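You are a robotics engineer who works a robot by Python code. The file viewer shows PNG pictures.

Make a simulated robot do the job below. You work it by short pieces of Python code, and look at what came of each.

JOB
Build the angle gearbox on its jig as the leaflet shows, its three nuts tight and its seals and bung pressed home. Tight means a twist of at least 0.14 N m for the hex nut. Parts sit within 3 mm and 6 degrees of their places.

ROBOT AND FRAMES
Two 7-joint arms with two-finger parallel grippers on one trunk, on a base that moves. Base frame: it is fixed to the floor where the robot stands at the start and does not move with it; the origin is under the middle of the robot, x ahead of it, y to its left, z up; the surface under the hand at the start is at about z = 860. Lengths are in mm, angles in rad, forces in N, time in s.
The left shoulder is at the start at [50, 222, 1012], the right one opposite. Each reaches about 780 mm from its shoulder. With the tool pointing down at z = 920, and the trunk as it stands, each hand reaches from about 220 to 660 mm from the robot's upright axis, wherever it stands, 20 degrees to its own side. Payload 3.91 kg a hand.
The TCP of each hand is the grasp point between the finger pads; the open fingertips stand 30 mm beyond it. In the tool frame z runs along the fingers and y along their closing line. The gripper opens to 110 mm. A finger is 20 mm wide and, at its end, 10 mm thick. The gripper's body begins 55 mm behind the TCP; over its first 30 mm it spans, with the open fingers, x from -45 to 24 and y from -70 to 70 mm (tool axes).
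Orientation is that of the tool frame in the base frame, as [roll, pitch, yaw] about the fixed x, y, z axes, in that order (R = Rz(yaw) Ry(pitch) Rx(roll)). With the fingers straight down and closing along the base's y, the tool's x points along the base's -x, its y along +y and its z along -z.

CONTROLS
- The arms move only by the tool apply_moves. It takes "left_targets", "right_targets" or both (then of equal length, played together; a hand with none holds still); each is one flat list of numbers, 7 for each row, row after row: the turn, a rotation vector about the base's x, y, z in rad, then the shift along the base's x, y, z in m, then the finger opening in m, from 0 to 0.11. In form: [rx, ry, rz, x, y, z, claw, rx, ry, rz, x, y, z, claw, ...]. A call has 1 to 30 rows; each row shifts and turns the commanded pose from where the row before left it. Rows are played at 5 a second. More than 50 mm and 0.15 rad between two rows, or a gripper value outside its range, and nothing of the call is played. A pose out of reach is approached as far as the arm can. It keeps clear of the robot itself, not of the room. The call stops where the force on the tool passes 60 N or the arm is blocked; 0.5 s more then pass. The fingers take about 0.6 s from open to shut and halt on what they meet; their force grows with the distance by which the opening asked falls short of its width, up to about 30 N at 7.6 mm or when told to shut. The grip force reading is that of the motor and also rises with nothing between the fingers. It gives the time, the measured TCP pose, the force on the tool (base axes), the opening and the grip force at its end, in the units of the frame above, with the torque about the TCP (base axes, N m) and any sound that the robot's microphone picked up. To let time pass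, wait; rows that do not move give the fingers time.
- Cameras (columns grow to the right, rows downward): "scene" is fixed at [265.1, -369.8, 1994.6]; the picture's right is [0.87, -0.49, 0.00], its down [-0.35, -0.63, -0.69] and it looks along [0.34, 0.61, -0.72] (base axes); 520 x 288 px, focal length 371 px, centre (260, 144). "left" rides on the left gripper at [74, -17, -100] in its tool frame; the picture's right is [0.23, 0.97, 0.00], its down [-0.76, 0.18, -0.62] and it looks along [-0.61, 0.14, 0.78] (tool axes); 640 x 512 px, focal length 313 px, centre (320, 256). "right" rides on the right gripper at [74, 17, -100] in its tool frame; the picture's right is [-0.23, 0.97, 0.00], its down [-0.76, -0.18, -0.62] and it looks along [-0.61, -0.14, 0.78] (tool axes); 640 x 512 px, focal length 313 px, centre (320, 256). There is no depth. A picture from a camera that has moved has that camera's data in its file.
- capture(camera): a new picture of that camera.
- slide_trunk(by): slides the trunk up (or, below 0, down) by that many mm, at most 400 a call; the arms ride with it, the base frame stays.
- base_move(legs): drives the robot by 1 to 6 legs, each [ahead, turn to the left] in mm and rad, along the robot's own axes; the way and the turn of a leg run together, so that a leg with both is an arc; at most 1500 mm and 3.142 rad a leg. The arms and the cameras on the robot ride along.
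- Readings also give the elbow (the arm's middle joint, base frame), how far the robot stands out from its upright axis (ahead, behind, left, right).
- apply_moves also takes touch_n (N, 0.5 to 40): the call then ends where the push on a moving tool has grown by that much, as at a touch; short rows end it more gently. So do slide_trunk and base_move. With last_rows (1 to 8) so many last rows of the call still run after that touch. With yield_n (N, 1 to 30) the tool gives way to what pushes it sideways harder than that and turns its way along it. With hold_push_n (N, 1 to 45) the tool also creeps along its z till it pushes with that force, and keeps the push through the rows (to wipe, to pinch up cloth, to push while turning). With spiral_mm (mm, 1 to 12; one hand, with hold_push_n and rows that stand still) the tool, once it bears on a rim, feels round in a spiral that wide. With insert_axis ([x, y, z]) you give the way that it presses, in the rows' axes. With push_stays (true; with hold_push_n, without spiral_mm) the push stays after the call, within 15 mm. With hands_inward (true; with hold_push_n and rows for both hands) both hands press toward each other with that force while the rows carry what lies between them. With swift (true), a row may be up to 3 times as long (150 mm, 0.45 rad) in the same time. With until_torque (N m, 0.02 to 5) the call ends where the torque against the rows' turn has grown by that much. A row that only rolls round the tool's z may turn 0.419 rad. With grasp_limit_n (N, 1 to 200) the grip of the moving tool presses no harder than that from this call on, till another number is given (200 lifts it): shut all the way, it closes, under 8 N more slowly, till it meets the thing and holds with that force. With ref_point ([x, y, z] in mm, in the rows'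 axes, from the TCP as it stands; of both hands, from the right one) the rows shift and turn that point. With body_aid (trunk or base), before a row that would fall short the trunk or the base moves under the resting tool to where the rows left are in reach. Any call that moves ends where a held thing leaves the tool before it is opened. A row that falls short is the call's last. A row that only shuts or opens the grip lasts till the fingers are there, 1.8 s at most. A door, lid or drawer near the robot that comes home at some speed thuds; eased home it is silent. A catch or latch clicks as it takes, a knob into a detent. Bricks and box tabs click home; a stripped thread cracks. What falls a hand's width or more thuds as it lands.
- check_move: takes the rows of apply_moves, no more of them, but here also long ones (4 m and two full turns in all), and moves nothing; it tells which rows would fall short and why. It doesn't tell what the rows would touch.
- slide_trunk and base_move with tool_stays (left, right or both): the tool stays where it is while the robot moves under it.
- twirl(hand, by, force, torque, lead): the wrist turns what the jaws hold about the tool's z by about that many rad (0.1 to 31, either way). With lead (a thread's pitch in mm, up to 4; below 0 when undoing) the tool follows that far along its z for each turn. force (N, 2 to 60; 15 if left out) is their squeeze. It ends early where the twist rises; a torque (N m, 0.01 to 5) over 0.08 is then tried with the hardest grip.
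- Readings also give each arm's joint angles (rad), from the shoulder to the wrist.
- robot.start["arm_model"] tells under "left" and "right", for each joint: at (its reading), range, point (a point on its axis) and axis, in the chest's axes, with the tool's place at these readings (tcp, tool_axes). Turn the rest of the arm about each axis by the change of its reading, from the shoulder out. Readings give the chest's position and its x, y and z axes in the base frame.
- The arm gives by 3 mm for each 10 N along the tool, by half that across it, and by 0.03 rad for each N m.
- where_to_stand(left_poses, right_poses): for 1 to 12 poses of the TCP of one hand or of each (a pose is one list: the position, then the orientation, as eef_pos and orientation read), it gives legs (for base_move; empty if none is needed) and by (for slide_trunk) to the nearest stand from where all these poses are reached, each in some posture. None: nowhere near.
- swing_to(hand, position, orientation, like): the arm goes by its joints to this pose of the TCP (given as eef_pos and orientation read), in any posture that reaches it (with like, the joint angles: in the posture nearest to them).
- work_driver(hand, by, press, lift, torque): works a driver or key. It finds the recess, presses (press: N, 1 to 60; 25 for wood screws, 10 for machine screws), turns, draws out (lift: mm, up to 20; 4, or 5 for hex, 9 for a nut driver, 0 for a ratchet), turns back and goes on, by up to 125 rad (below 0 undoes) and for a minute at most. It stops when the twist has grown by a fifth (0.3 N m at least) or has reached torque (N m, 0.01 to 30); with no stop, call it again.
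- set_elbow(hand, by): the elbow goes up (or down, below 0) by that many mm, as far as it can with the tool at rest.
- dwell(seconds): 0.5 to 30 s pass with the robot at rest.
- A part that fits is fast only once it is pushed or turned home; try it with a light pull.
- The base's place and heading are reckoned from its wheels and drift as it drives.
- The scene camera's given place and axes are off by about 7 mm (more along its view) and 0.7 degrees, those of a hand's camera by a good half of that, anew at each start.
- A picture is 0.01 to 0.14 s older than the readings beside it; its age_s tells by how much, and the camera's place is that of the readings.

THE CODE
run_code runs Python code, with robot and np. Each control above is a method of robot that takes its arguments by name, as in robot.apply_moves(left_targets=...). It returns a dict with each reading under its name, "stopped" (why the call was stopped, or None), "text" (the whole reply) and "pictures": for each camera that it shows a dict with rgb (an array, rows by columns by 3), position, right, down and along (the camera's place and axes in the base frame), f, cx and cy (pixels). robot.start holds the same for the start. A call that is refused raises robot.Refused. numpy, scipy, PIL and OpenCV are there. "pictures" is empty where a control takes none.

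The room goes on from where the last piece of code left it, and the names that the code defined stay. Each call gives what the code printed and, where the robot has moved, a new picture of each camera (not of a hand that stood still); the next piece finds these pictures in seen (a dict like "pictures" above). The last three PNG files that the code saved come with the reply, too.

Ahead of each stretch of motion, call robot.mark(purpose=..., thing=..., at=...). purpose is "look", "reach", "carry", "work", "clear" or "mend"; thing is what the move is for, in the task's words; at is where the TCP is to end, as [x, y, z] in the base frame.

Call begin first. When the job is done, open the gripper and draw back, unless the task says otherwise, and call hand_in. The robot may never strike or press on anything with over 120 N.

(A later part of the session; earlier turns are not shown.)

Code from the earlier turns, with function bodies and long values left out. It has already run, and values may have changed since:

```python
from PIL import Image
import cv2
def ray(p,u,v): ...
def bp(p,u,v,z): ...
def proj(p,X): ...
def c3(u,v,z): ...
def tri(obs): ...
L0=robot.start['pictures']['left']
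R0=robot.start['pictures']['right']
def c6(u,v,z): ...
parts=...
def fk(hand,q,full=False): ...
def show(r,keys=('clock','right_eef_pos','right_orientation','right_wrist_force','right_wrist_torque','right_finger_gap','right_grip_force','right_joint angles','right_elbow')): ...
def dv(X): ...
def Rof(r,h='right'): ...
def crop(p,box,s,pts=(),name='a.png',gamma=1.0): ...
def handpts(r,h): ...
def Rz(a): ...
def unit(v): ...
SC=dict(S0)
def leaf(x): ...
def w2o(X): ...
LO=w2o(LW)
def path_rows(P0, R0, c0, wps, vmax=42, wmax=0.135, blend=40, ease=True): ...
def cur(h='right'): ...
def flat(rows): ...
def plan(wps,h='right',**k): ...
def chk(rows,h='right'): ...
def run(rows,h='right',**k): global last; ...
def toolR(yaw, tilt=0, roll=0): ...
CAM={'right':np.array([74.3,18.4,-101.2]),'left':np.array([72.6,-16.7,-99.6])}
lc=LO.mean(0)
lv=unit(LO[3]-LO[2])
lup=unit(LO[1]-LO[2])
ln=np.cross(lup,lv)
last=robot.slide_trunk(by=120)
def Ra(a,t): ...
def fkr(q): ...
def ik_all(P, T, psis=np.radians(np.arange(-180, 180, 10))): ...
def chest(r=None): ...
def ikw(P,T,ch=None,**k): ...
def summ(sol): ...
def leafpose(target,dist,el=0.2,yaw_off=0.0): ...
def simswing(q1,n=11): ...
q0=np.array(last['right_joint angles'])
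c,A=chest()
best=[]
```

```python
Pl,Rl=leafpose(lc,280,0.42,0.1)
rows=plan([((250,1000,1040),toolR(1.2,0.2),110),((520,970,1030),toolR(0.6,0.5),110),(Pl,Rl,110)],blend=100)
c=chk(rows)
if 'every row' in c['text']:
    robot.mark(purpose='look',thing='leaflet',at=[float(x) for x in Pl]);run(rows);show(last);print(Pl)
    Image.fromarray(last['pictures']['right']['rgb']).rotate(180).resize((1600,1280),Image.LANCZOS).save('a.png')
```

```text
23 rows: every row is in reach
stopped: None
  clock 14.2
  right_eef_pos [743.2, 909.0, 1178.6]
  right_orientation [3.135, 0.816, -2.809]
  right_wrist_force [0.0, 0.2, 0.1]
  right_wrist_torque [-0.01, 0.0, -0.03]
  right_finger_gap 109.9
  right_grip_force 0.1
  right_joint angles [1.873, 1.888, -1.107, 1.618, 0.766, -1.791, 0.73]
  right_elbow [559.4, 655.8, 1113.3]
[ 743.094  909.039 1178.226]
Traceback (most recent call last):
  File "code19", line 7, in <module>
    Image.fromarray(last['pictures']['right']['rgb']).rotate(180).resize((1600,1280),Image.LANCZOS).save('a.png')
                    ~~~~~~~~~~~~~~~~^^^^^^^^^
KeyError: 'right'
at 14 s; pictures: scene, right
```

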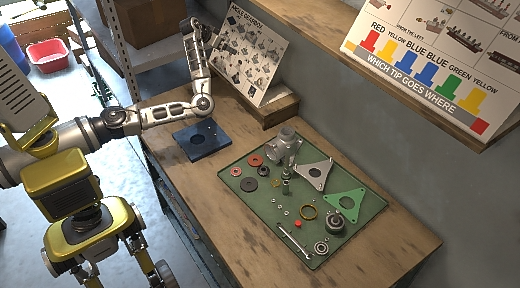

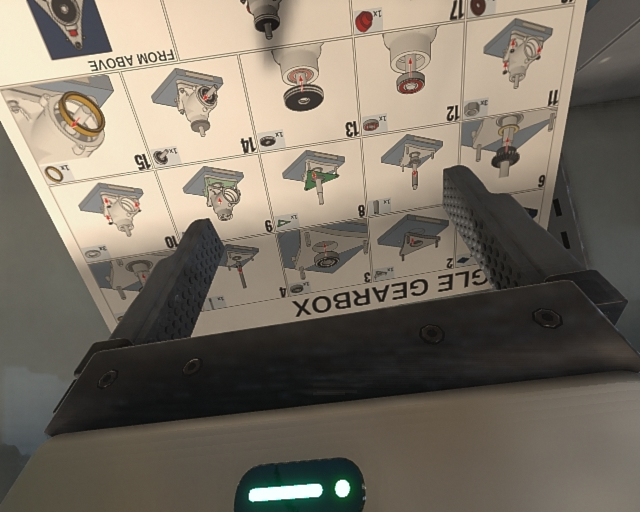

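```python
def grab(h='right',n=4):
    ps=[robot.capture(camera=h)['pictures'][h] for i in range(n)]
    p=dict(ps[-1]);p['rgb']=np.mean([q['rgb'] for q in ps],0).round().astype(np.uint8)
    for k in ('position','right','down','along'): p[k]=np.mean([q[k] for q in ps],0)
    p['P'],p['R']=cur(h) if h!='scene' else (None,None)
    return p
def warp(p,O,ex,ey,w,h,s,gamma=1.0):
    # picture of the plane O+x*ex+y*ey (x right, y down), s px per mm
    X,Y=np.meshgrid((np.arange(int(w*s))+.5)/s,(np.arange(int(h*s))+.5)/s)
    uv=proj(p,np.array(O)+X[...,None]*np.array(ex)+Y[...,None]*np.array(ey)).astype(np.float32)-0.5
    a=cv2.remap(p['rgb'],uv[...,0],uv[...,1],cv2.INTER_CUBIC)
    return a if gamma==1 else (255*(a/255.)**gamma).astype(np.uint8)
LF1=grab(n=6)
a=warp(LF1,LO[0]+20*lv+20*lup,-lv,-lup,470,350,4,0.85)
Image.fromarray(a).save('a.png')
Image.fromarray(a[150:800,:1880]).save('b.png')
```

```text
at 14 s; pictures: a.png, b.png
```

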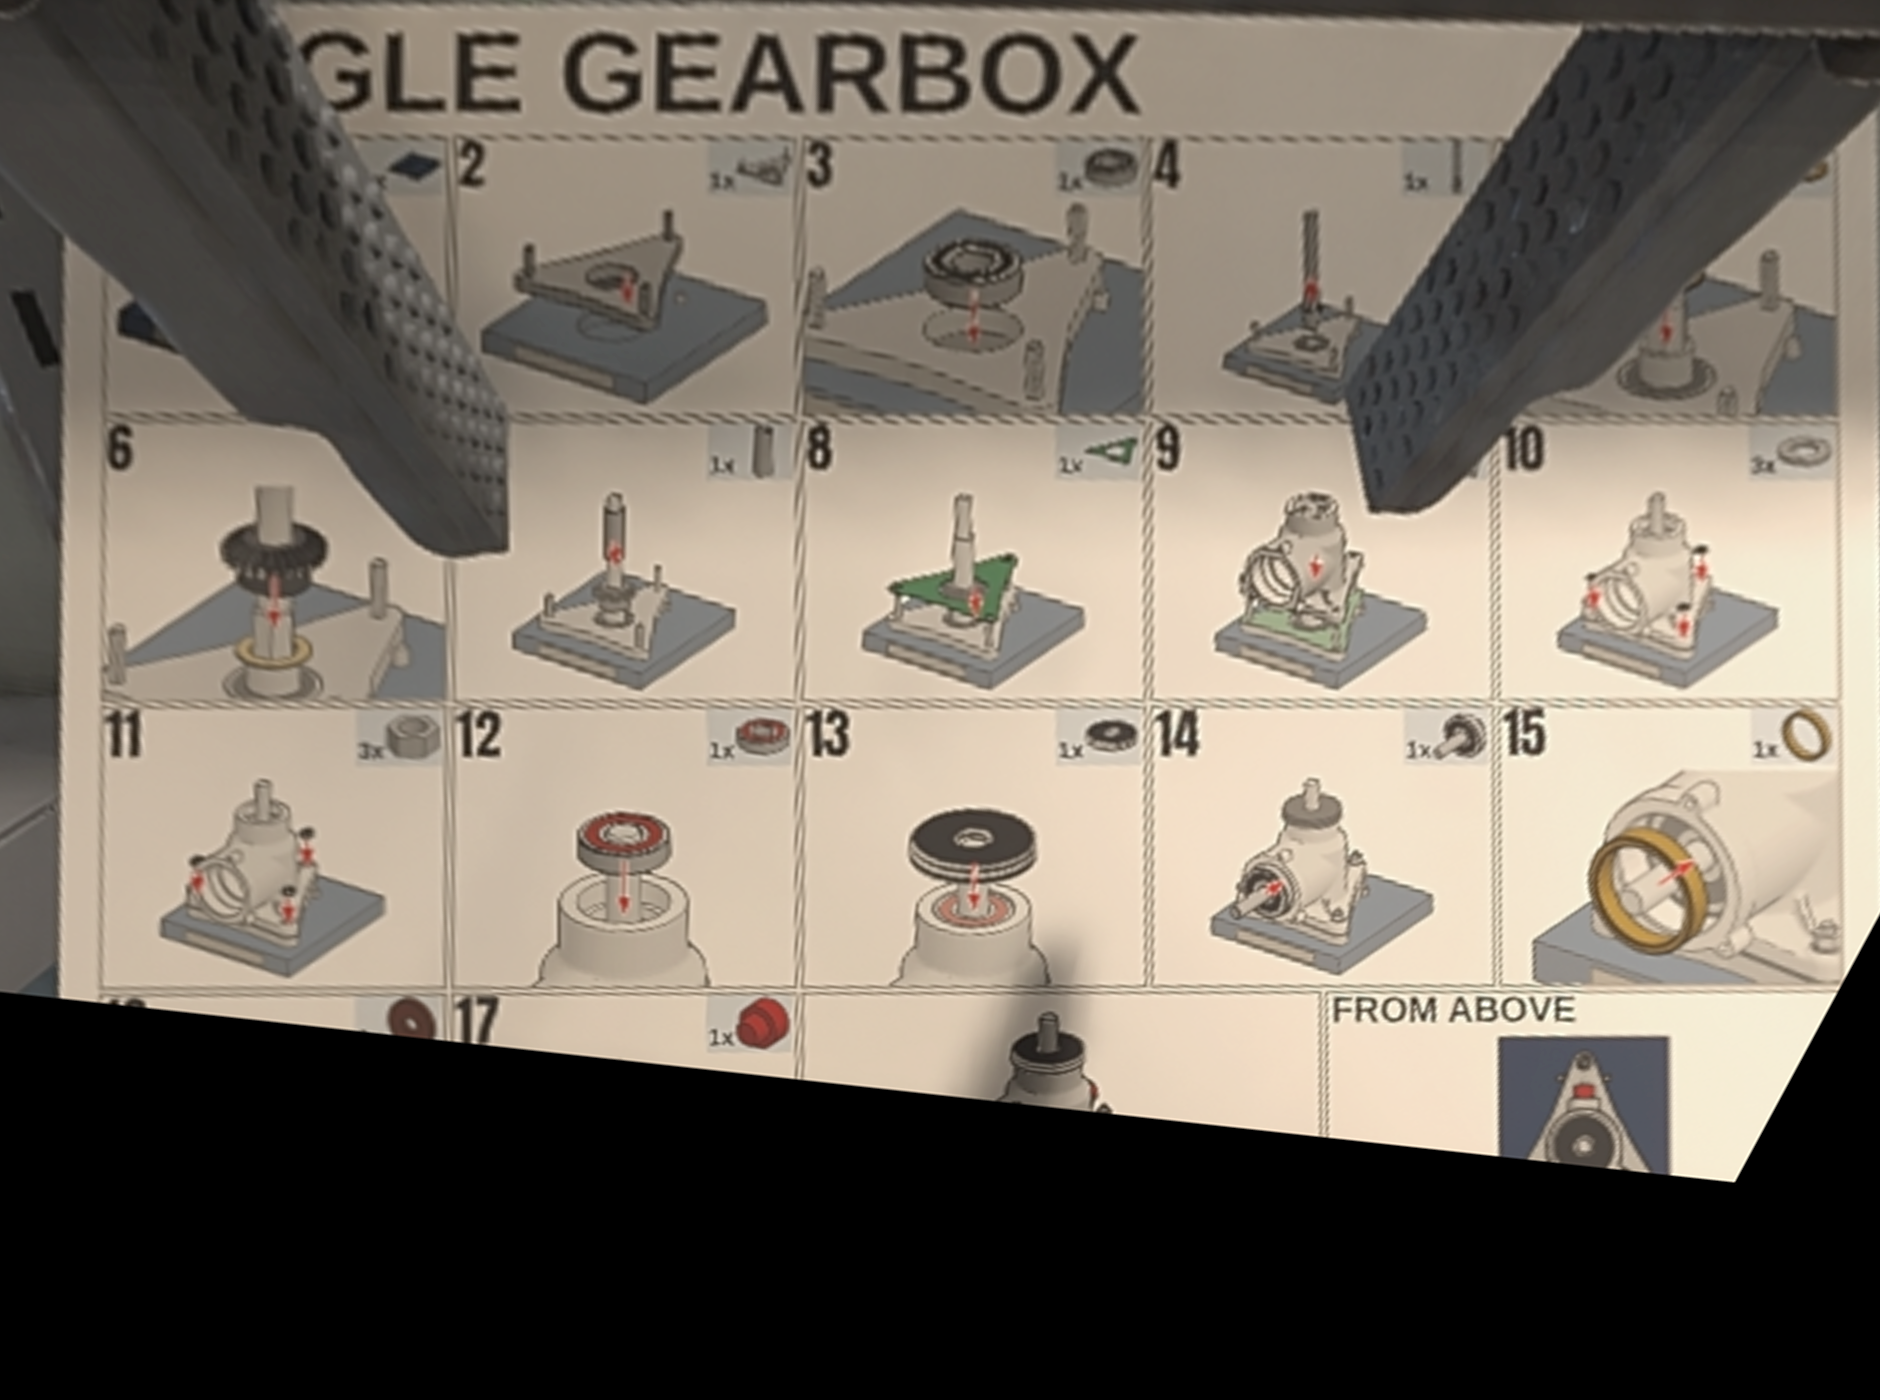

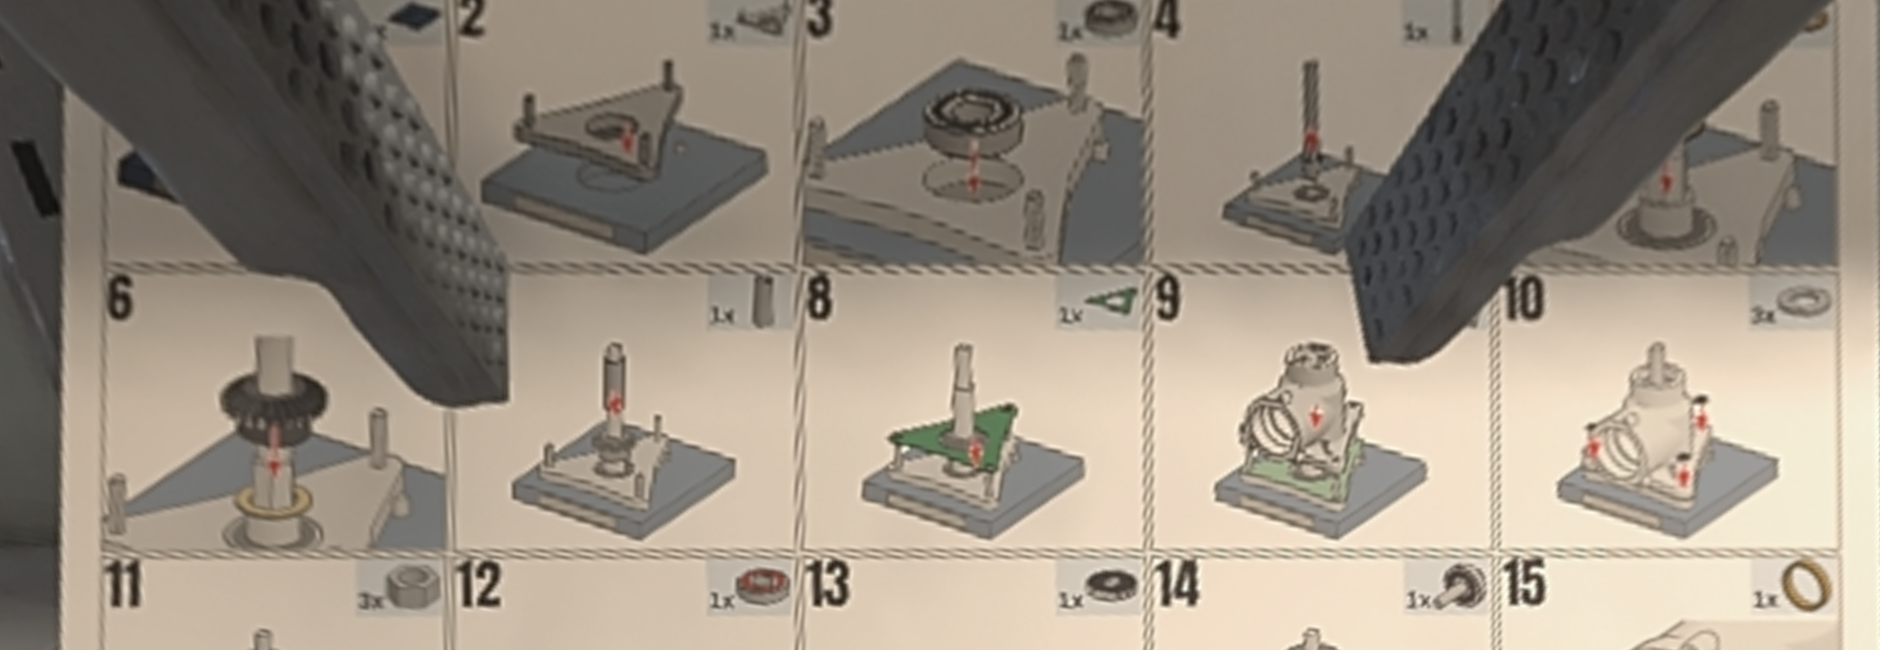

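```python
Image.fromarray(warp(LF1,LO[0]-95*lv-10*lup,-lv,-lup,340,150,5.5,0.8)).save('a.png')
tgt=(LO[2]+LO[3])/2+lup*30+lv*10
R=toolR(np.arctan2(-ln[1],-ln[0])+0.12,0.62)
Pl2=tgt-(R@unit([-0.24,-0.055,1.0]))*215-R@CAM['right'];print(Pl2,(Pl2+R@[0,0,30]-lc)@ln)
rows=plan([(Pl2,R,110)]);c=chk(rows)
if 'every row' in c['text']:
    robot.mark(purpose='look',thing='leaflet',at=[float(x) for x in Pl2]);run(rows);show(last)
    LF2=grab(n=6)
    Image.fromarray(warp(LF2,LO[0]+20*lv-130*lup,-lv,-lup,470,200,4,0.85)).save('b.png')
```

```text
[ 765.746  932.718 1072.732] 59.148587206233785
4 rows: every row is in reach
stopped: None
  clock 15.4
  right_eef_pos [765.6, 932.6, 1072.6]
  right_orientation [-3.135, 0.624, -2.864]
  right_wrist_force [0.1, 0.2, 0.6]
  right_wrist_torque [-0.01, 0.02, 0.04]
  right_finger_gap 109.9
  right_grip_force 0.1
  right_joint angles [1.852, 1.894, -1.395, 1.454, 0.902, -1.621, 0.869]
  right_elbow [562.3, 659.6, 1111.2]
at 15 s; pictures: scene, right, a.png, b.png
```

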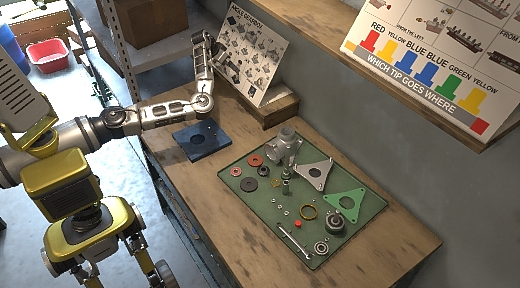

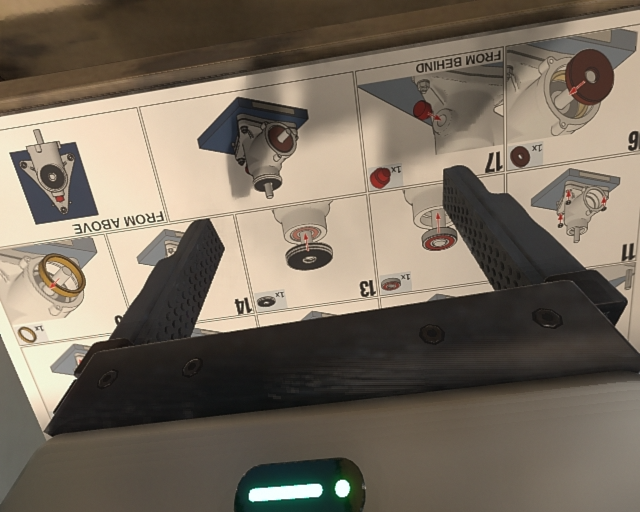

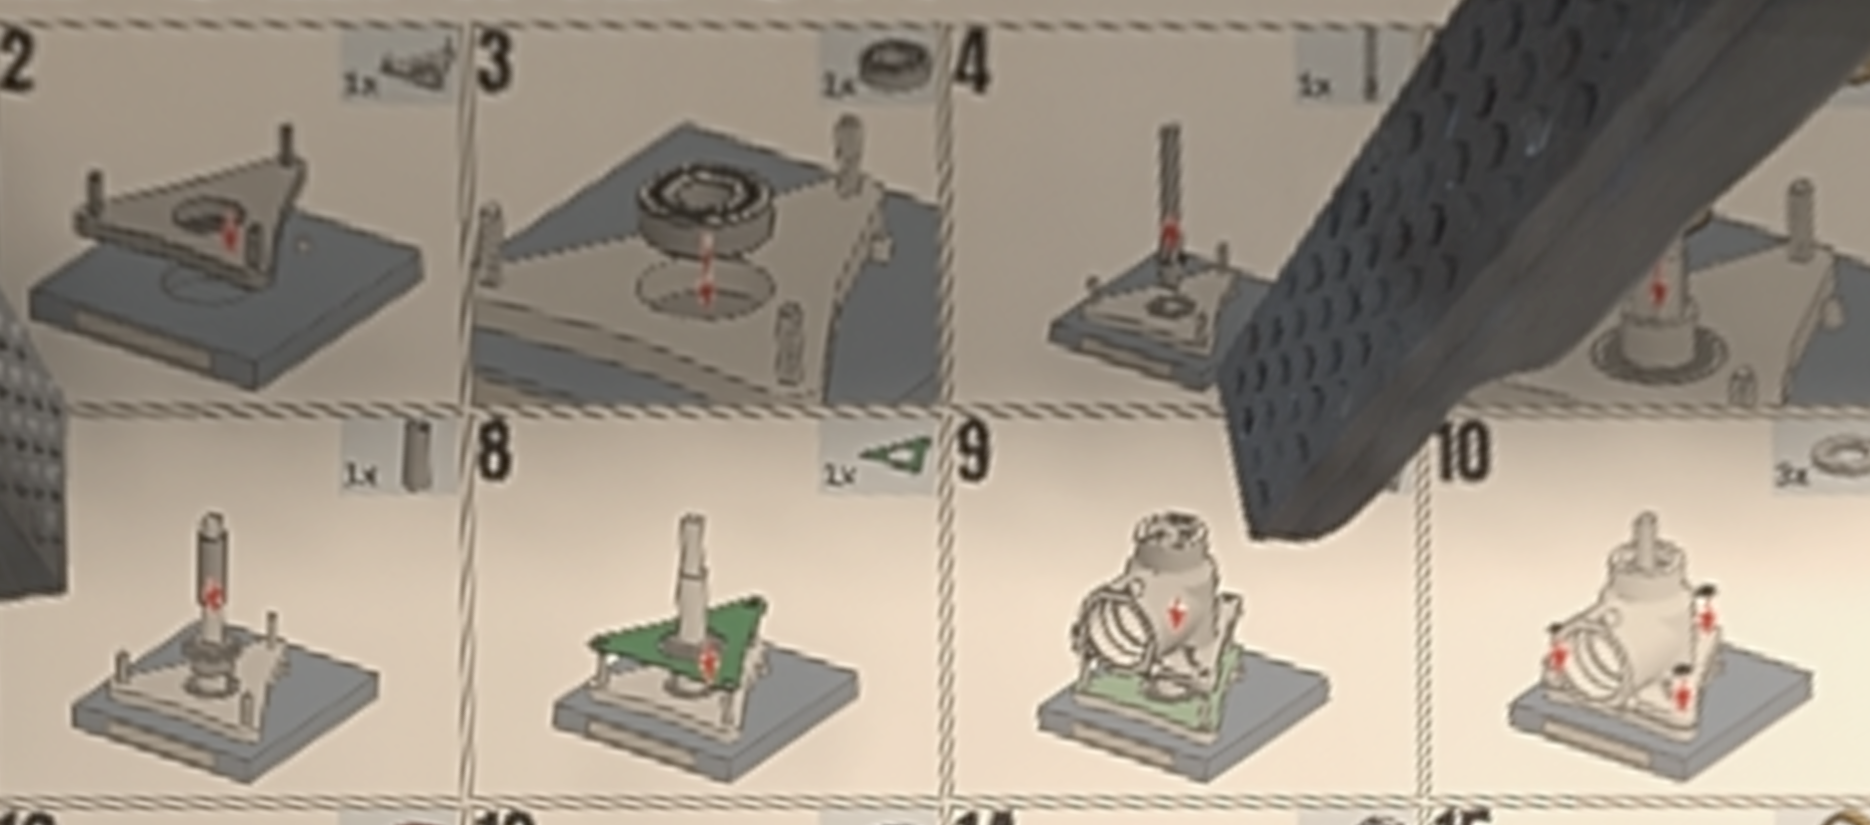

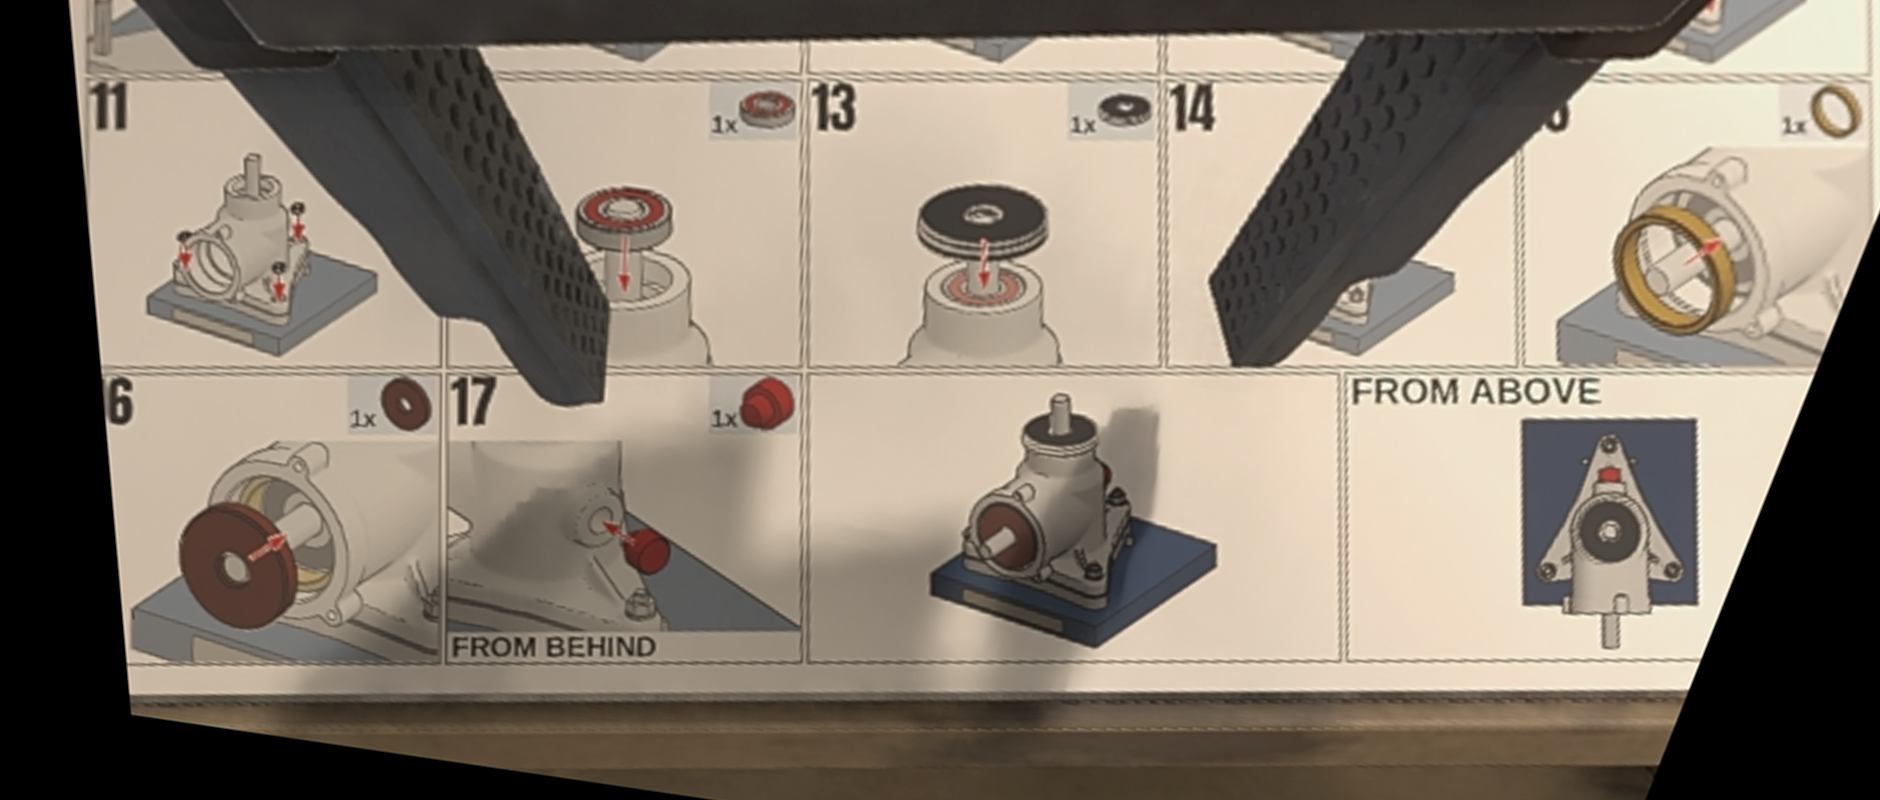

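```python
Image.fromarray(warp(LF2,LO[0]-0*lv-220*lup,-lv,-lup,185,80,10,0.8)).save('a.png')
Image.fromarray(warp(LF2,LO[0]-200*lv-220*lup,-lv,-lup,215,80,9,0.8)).save('b.png')
Image.fromarray(warp(LF1,LO[0]-250*lv-155*lup,-lv,-lup,195,80,10,1.0)).save('c.png')
```

```text
at 15 s; pictures: a.png, b.png, c.png
```

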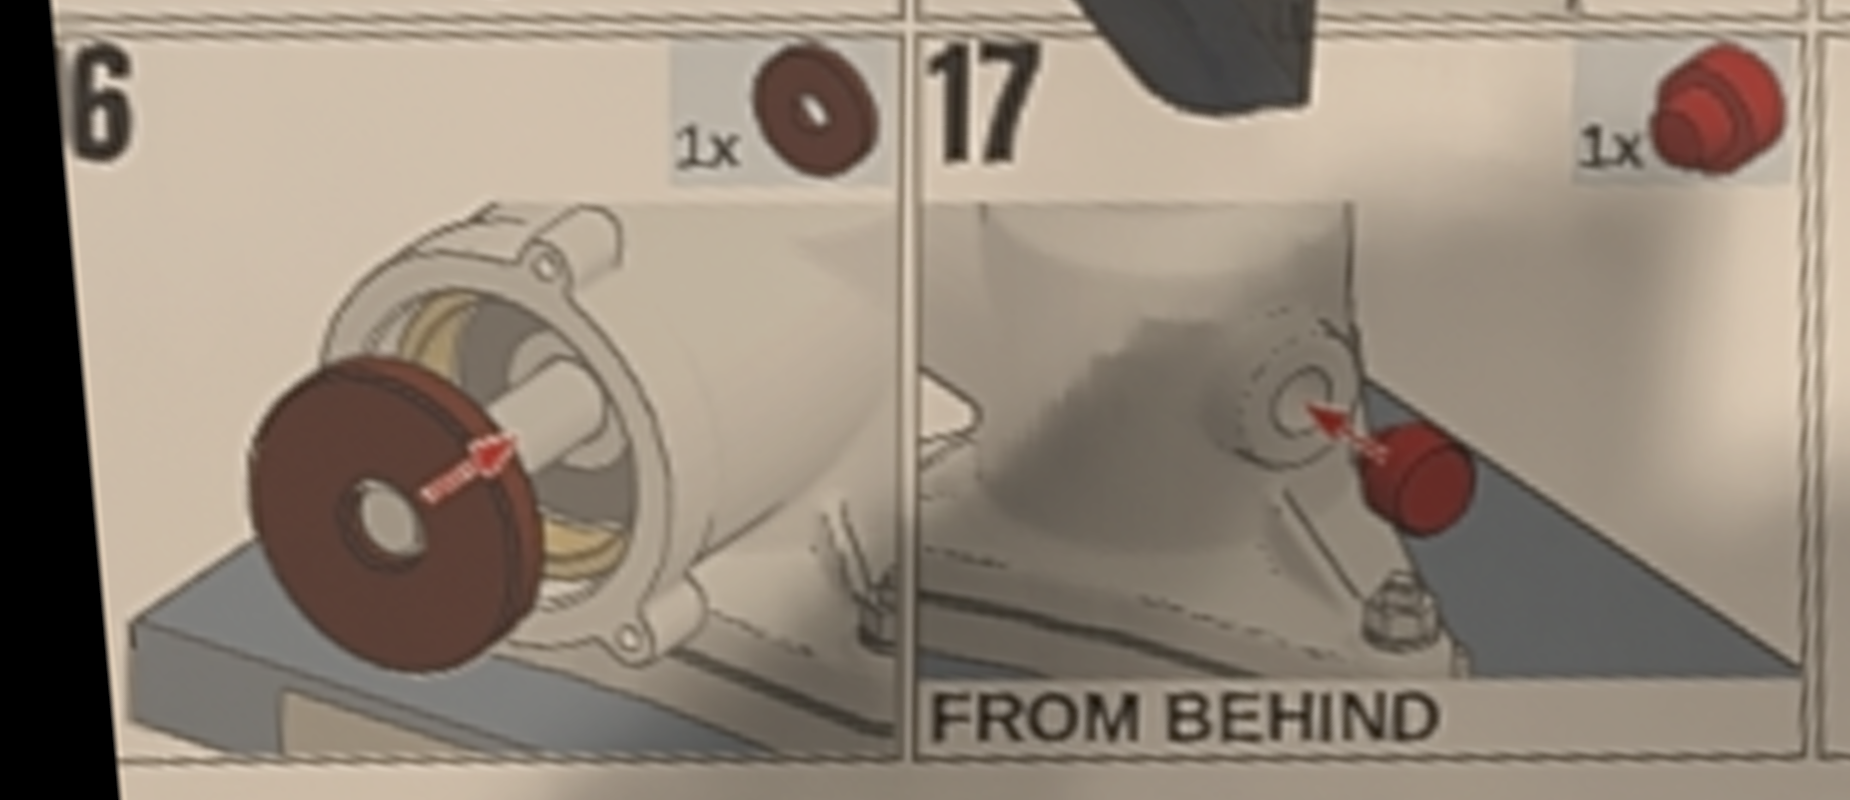

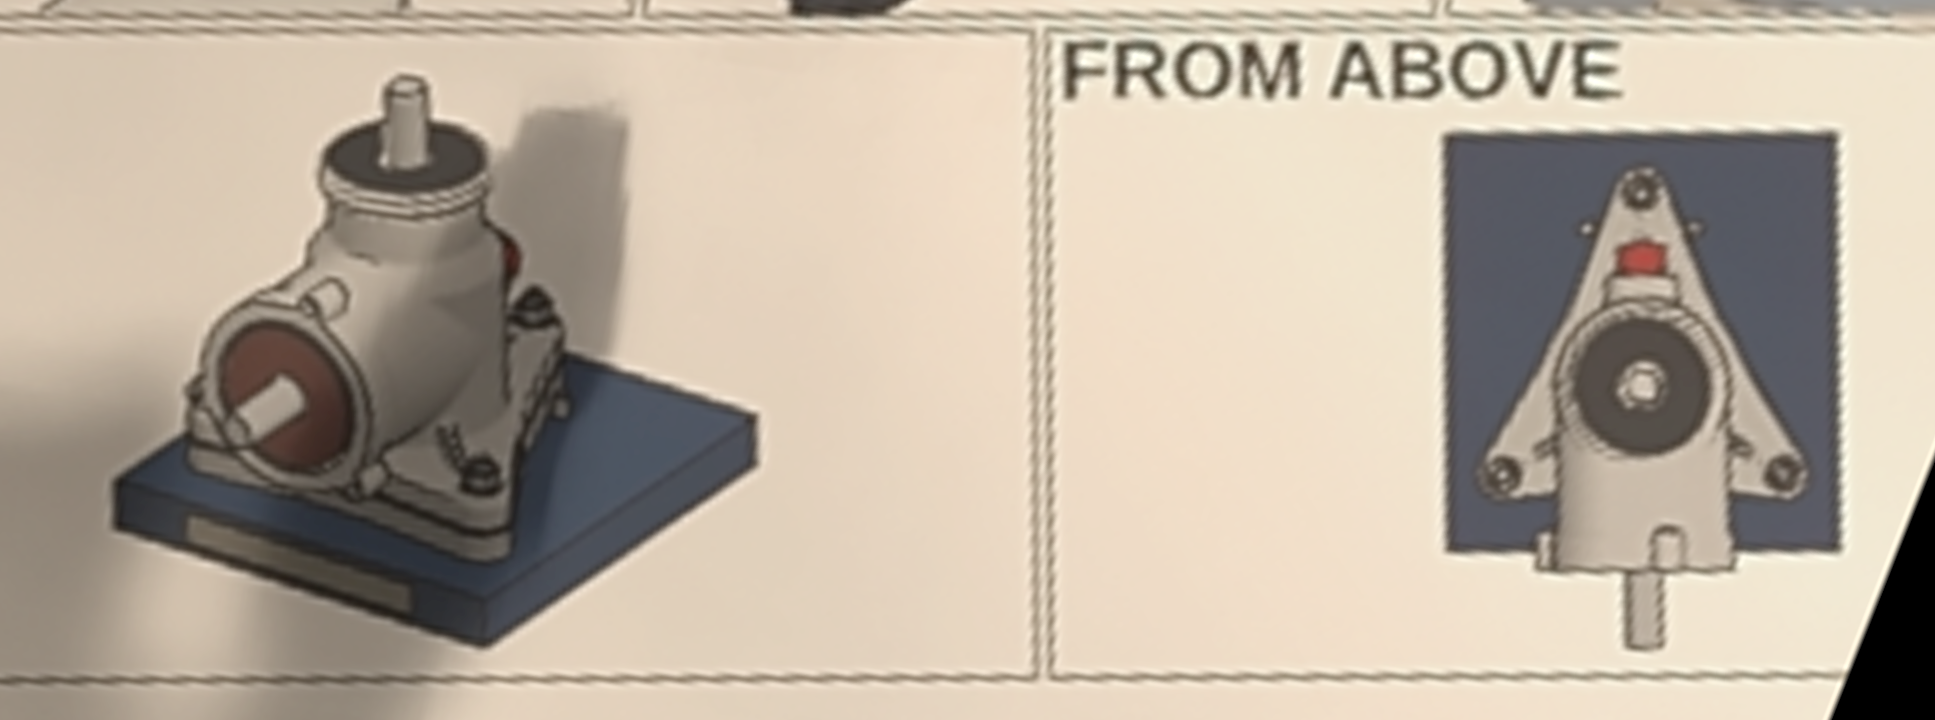

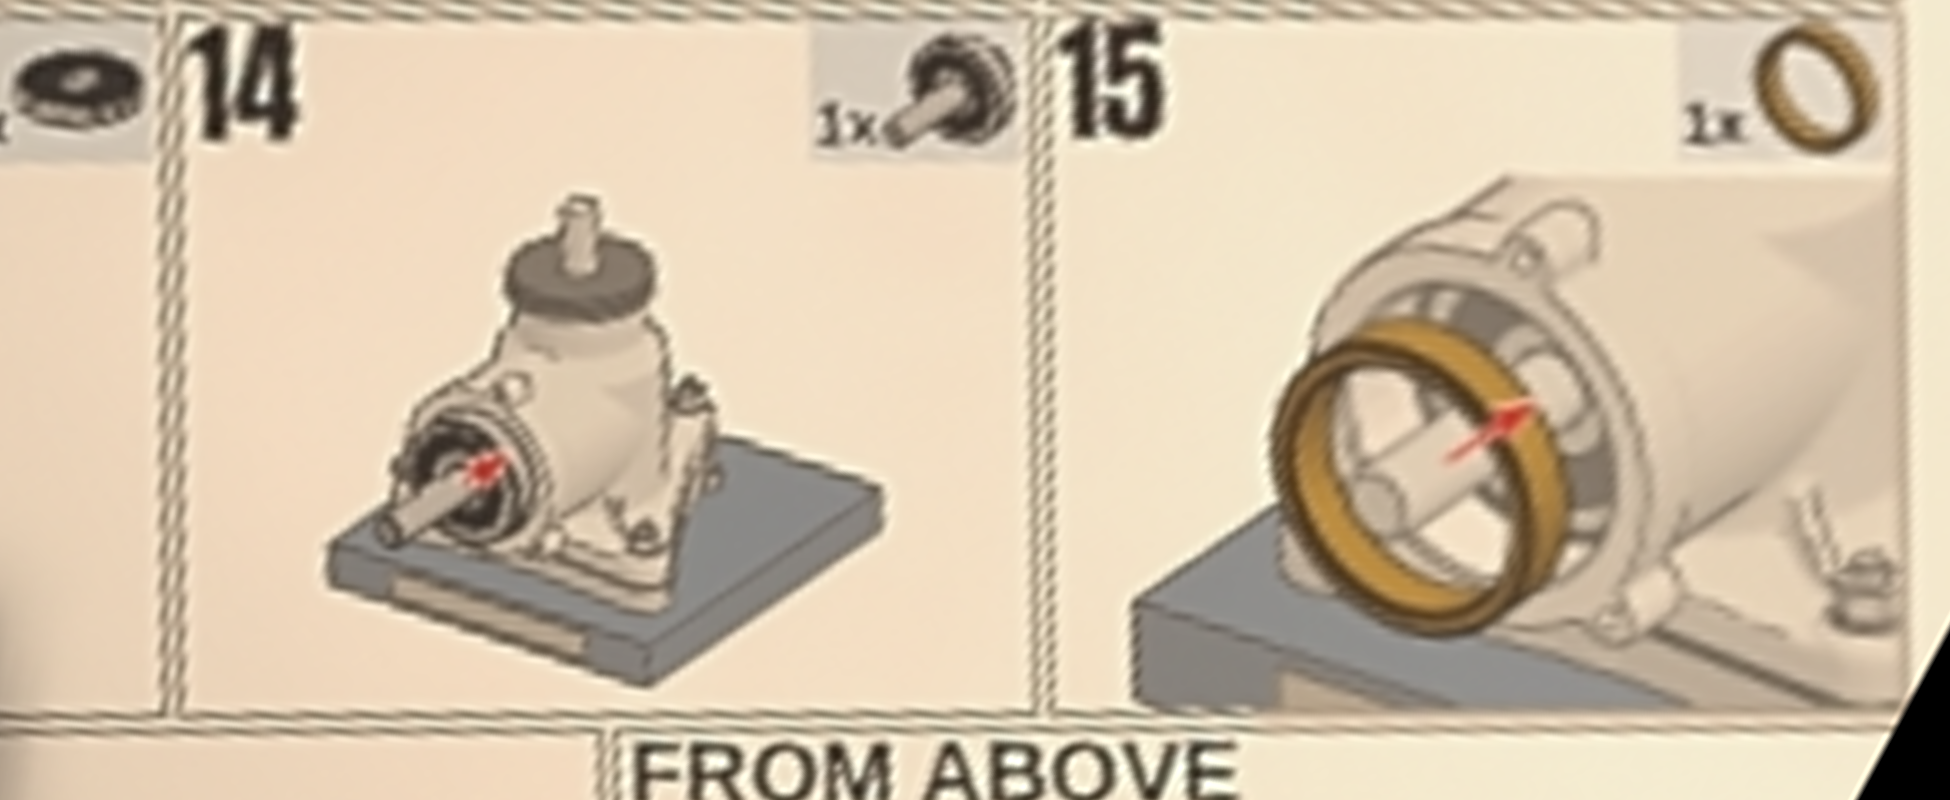

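```python
rows=plan([((545,745,1030),toolR(0.9,0.0),110)]);c=chk(rows)
if 'every row' in c['text']:
    robot.mark(purpose='look',thing='jig',at=[545,745,1030]);run(rows);show(last);print(last['chest position'])
    J0=grab()
    Image.fromarray(J0['rgb']).resize((1600,1280),Image.LANCZOS).save('a.png')
```

```text
9 rows: every row is in reach
stopped: None
  clock 17.6
  right_eef_pos [546.1, 744.5, 1030.1]
  right_orientation [3.141, 0.005, -2.244]
  right_wrist_force [0.8, -0.4, -0.2]
  right_wrist_torque [0.0, -0.01, -0.01]
  right_finger_gap 109.9
  right_grip_force 0.0
  right_joint angles [1.613, 2.564, -1.244, 2.208, 1.752, -1.866, 0.52]
  right_elbow [482.8, 475.0, 1131.2]
[54.3, 589.3, 1133.8]
at 18 s; pictures: scene, right, a.png
```

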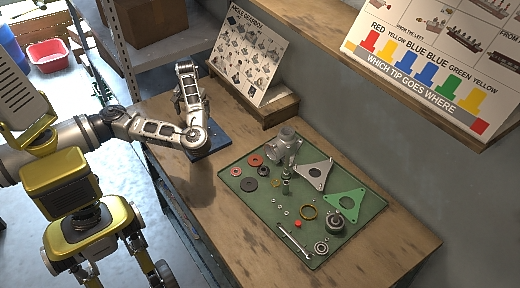

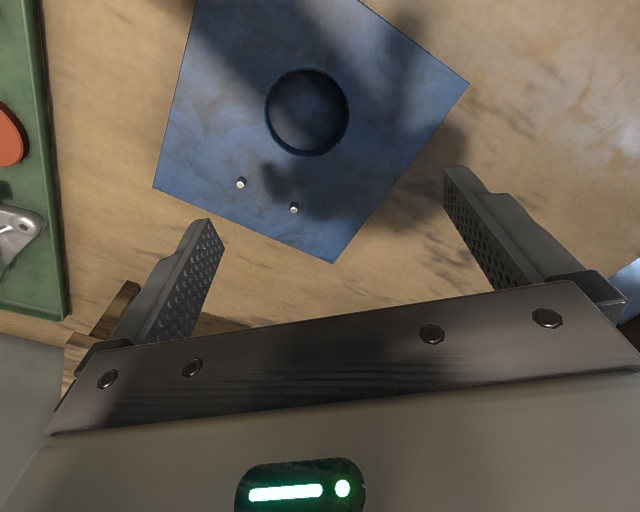

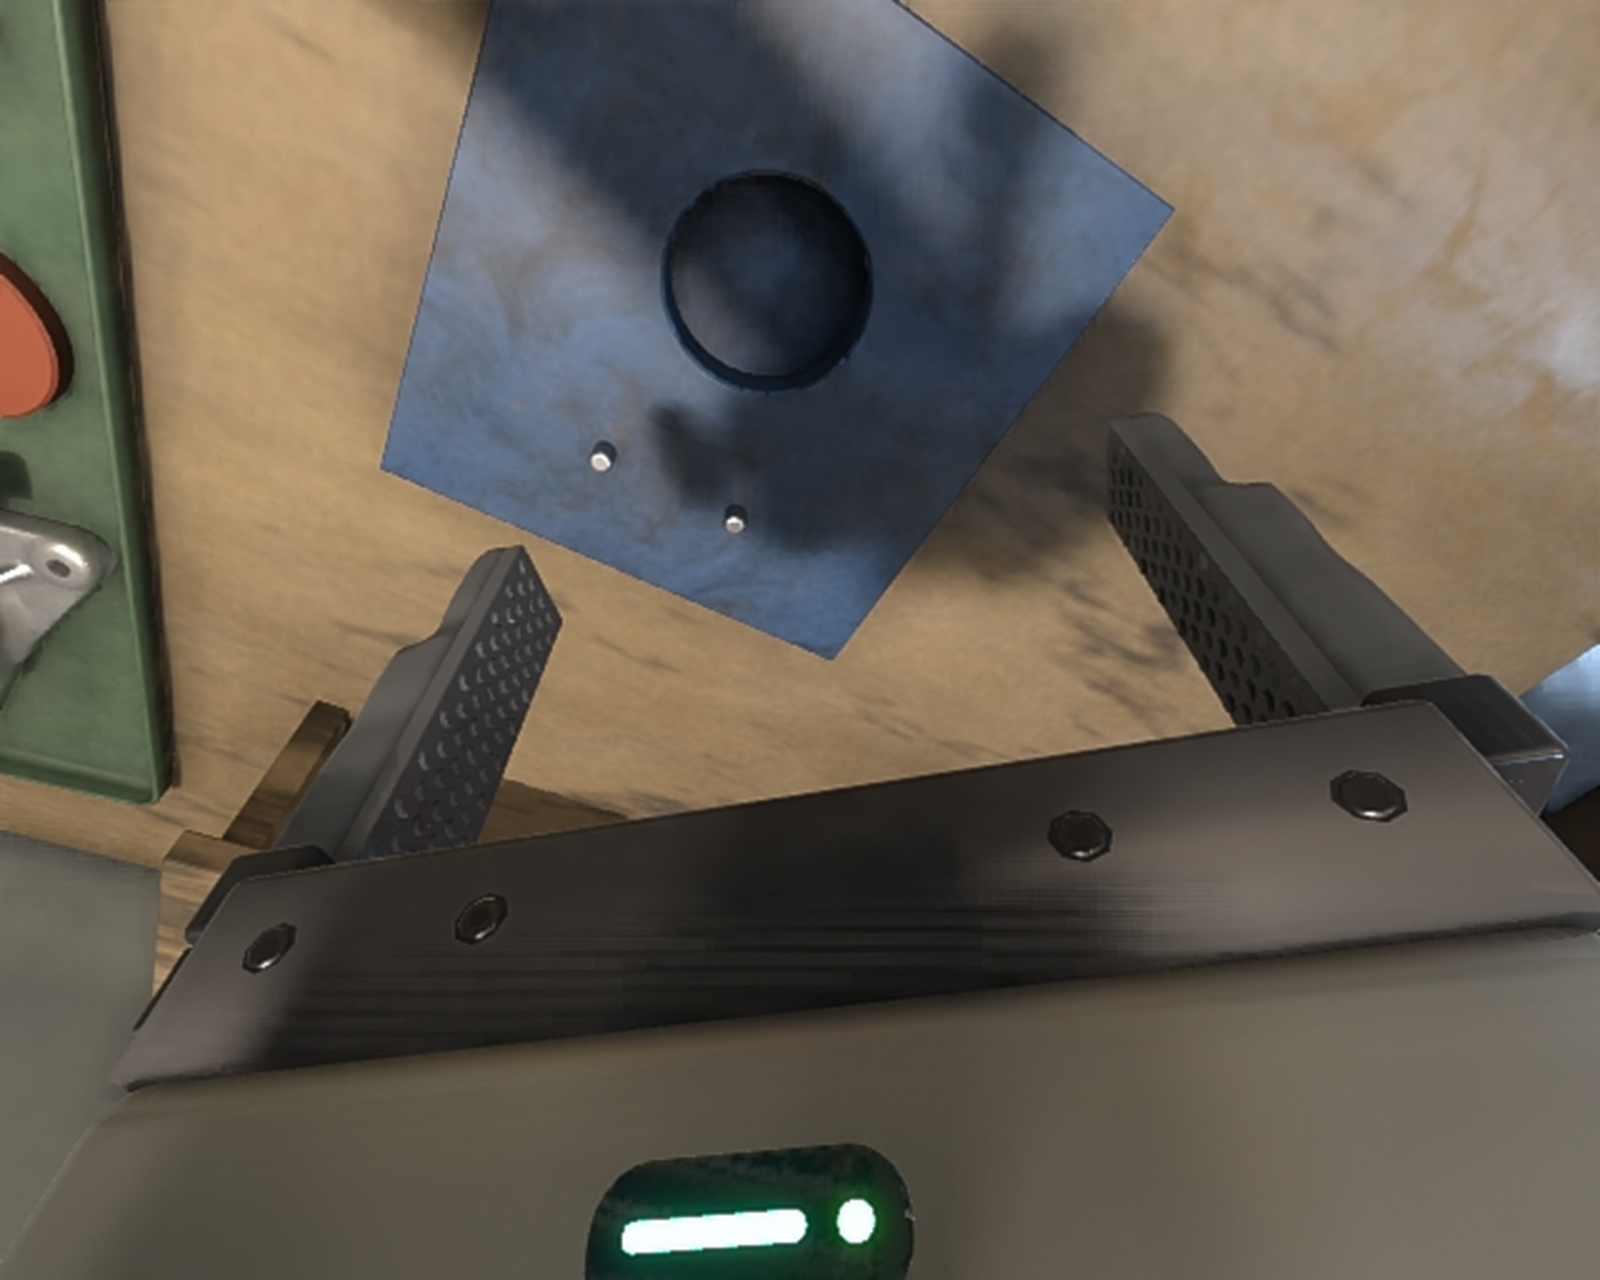

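```python
for z in (875,880,885):
    a=[bp(J0,u/2.5,v/2.5,z) for u,v in [(1175,209),(832,659),(381,467)]]
    print(z,np.round(a,1),np.linalg.norm(a[0]-a[1]),np.linalg.norm(a[2]-a[1]),np.arctan2(*(a[1]-a[0])[1::-1]),np.arctan2(*(a[1]-a[2])[1::-1])-np.pi/2,bp(J0,768/2.5,281/2.5,z))
    print('  L0',bp(L0,1339/2.5,654/2.5,z),bp(L0,1022/2.5,803/2.5,z))
    a=[bp(SC,160+u/6,100+v/6,z) for u,v in [(72,208),(305,101),(434,248),(194,363)]];print('  scene',np.round(a)[:,:2].tolist(),np.linalg.norm(a[0]-a[1]),np.linalg.norm(a[2]-a[1]),np.arctan2(*(a[1]-a[0])[1::-1]))
print('tray far-left corner',bp(J0,165/2.5,800/2.5,868),bp(J0,65/2.5,0,868), bp(SC,160+812/6,100+186/6,868),bp(SC,160+345/6,100+440/6,868),bp(L0,933/2.5,655/2.5,868))
print('edge start',[dv(bp(L0,u/2.5,v/2.5,860)) for u,v in [(0,328),(700,425),(1000,460),(1600,530)]],[dv(bp(R0,u/2.5,v/2.5,860)) for u,v in [(338,433),(1520,0)]])
print('edge scene',[dv(bp(SC,50+u/6,110+v/6,860)) for u,v in [(440,5),(520,125),(780,525),(1078,940)]])
```

```text
875 [[453.7 810.5 875. ]
 [646.1 841.2 875. ]
 [675.9 658.9 875. ]] 194.83488678978333 184.72808855612374 0.15791840096636953 0.1621951900325207 [541.981 729.653 875.   ]
  L0 [504.    783.914 875.   ] [711.555 626.034 875.   ]
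  scene [[500.0, 780.0], [691.0, 802.0], [706.0, 619.0], [519.0, 602.0]] 192.6522467141664 183.89173390387737 0.11429034561268628
880 [[454.3 808.3 880. ]
 [643.  838.3 880. ]
 [672.2 659.6 880. ]] 191.00106375181042 181.09313994226852 0.1579184009663695 0.1621951900325207 [540.871 729.015 880.   ]
  L0 [500.97 778.63 880.  ] [706.155 622.554 880.   ]
  scene [[498.0, 775.0], [689.0, 797.0], [704.0, 615.0], [518.0, 598.0]] 191.7918847692123 183.07049536375644 0.11429034561268565
885 [[455.  806.1 885. ]
 [639.8 835.5 885. ]
 [668.4 660.4 885. ]] 187.1672407138376 177.45819132841333 0.15791840096637 0.16219519003252025 [539.762 728.376 885.   ]
  L0 [497.939 773.347 885.   ] [700.754 619.073 885.   ]
  scene [[497.0, 770.0], [687.0, 792.0], [702.0, 610.0], [517.0, 594.0]] 190.93152282425788 182.2492568236358 0.11429034561268638
tray far-left corner [933.978 636.598 868.   ] [600.981 547.282 868.   ] [975.218 547.111 868.   ] [580.597 498.82  868.   ] [577.012 499.926 868.   ]
edge start [array([ 463., -135.,  860.]), array([471., 258., 860.]), array([471., 446., 860.]), array([470., 856., 860.])] [array([ 461., -236.,  860.]), array([465., 223., 860.])]
edge scene [array([ 468., 1010.,  860.]), array([466., 850., 860.]), array([459., 424., 860.]), array([465.,  91., 860.])]
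at 18 s; pictures: none, as the robot has not moved
```

```python
robot.mark(purpose='reach',thing='cover plate',at=[546,745,1030])
last=robot.base_move(legs=[[-178,0.14],[0,-0.80]],tool_stays='right')
print(last['text'])
```

```text
clock: 28.6
left_eef_pos: [-48.0, 853.4, 1332.1]
left_orientation: [3.141, -0.002, -2.074]
left_wrist_force: [0.7, 0.3, 0.1]
left_wrist_torque: [-0.02, -0.03, 0.0]
left_finger_gap: 110.1
left_grip_force: 0.0
left_joint angles: [0.033, 2.555, 0.396, 1.342, 2.557, -2.012, 0.208]
left_elbow: [-205.9, 654.1, 1383.3]
right_eef_pos: [552.6, 736.1, 1029.6]
right_orientation: [-3.14, 0.0, -2.264]
right_wrist_force: [0.3, 0.7, -0.4]
right_wrist_torque: [-0.01, -0.02, 0.02]
right_finger_gap: 109.9
right_grip_force: 0.1
right_joint angles: [1.508, 0.747, -1.183, 1.503, 1.496, -1.913, 0.925]
right_elbow: [596.1, 467.7, 1124.7]
trunk travel left (down, up): [-374.0, 109.0]
robot x, y, heading: [98.5, 418.8, 1.068]
stands out: [544.0, 293.0, 450.0, 482.0]
chest position: [99.6, 418.7, 1132.3]
chest axes: [[0.4812, 0.8766, 0.0], [-0.8766, 0.4812, -0.0002], [-0.0001, 0.0001, 1.0]]
at 29 s; pictures: scene, right, left
```

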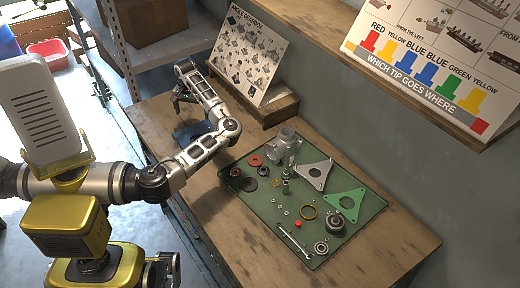

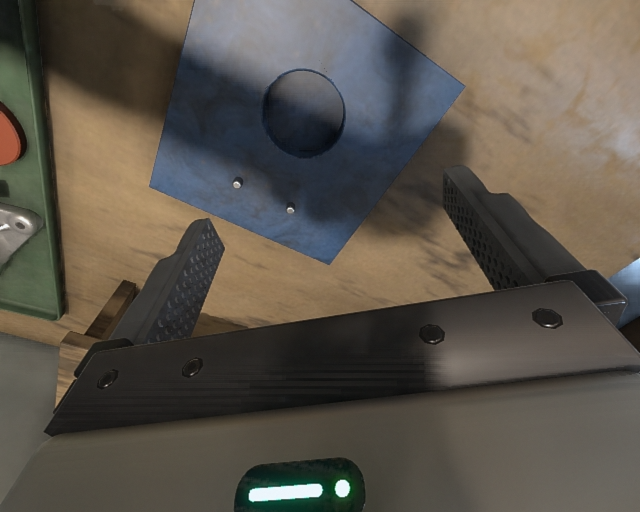

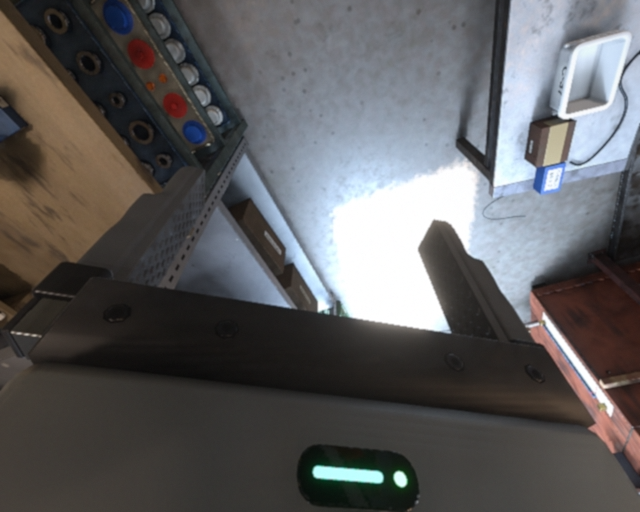

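```python
J1=grab(n=6)
crop(J1,(130,0,490,290),4.5,[],'a.png',0.7)
a=[bp(J1,u,v,880) for u,v in [(466,87),(329,265),(149,186.5)]]
print(np.round(a,1),np.arctan2(*(a[1]-a[0])[1::-1]),np.arctan2(*(a[1]-a[2])[1::-1])-np.pi/2,bp(J1,303.5,113,880))
JA=np.arctan2(*(a[1]-a[0])[1::-1])
def w2o(X): return (np.array(X)-[499,776,880])@Rz(JA-0.108).T+a0
a0=a[0].copy()
def c6(u,v,z): return w2o(bp(SC,160+u/6,100+v/6,z))
PO={n:c6(*x) for n,x in parts.items()}
c,A=chest();SH=c+A@[50,-222,0];print('shoulder',SH)
for n,X in PO.items(): print(n,X.round(),round(np.linalg.norm((X-SH)[:2])))
print('shaft top',[c6(768,277,z).round() for z in (1000,1020,1040)],'housing top',[c6(757,185,z).round() for z in (980,1000)])
Rn=Rof(last);print(Rn.T@(J1['position']-cur()[0]),[Rn.T@J1[k] for k in ('right','down','along')])
```

```text
[[463.3 801.4 880. ]
 [653.7 826.6 880. ]
 [678.3 646.3 880. ]] 0.13161814640641073 0.13576614674976306 [547.864 718.832 880.   ]
shoulder [ 318.265  355.704 1132.344]
redbrg [615. 493. 880.] 327
greyseal [632. 414. 880.] 319
orangeseal [708. 509. 880.] 419
gear [708. 440. 890.] 399
shim [724. 376. 875.] 406
sleeve [732. 312. 872.] 416
shaft [773. 377. 872.] 455
housing [841. 489. 900.] 540
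cover [882. 344. 880.] 564
gasket [908. 178. 875.] 616
nut1 [677. 308. 878.] 362
nut2 [684. 275. 878.] 375
nut3 [691. 241. 878.] 390
bung [700. 181. 888.] 420
ring [762. 209. 880.] 468
ball [807. 241. 876.] 503
pinion [807. 111. 875.] 546
small [826. 173. 878.] 540
nut4 [758.  90. 878.] 514
bearing [721.  71. 882.] 493
spanner [655. 132. 885.] 404
shaft top [array([ 798.,  420., 1000.]), array([ 787.,  404., 1020.]), array([ 776.,  389., 1040.])] housing top [array([845., 509., 980.]), array([ 834.,  492., 1000.])]
[  74.488   19.082 -101.131] [array([-0.226,  0.974,  0.   ]), array([-0.762, -0.177, -0.623]), array([-0.607, -0.141,  0.782])]
at 29 s; pictures: a.png
```

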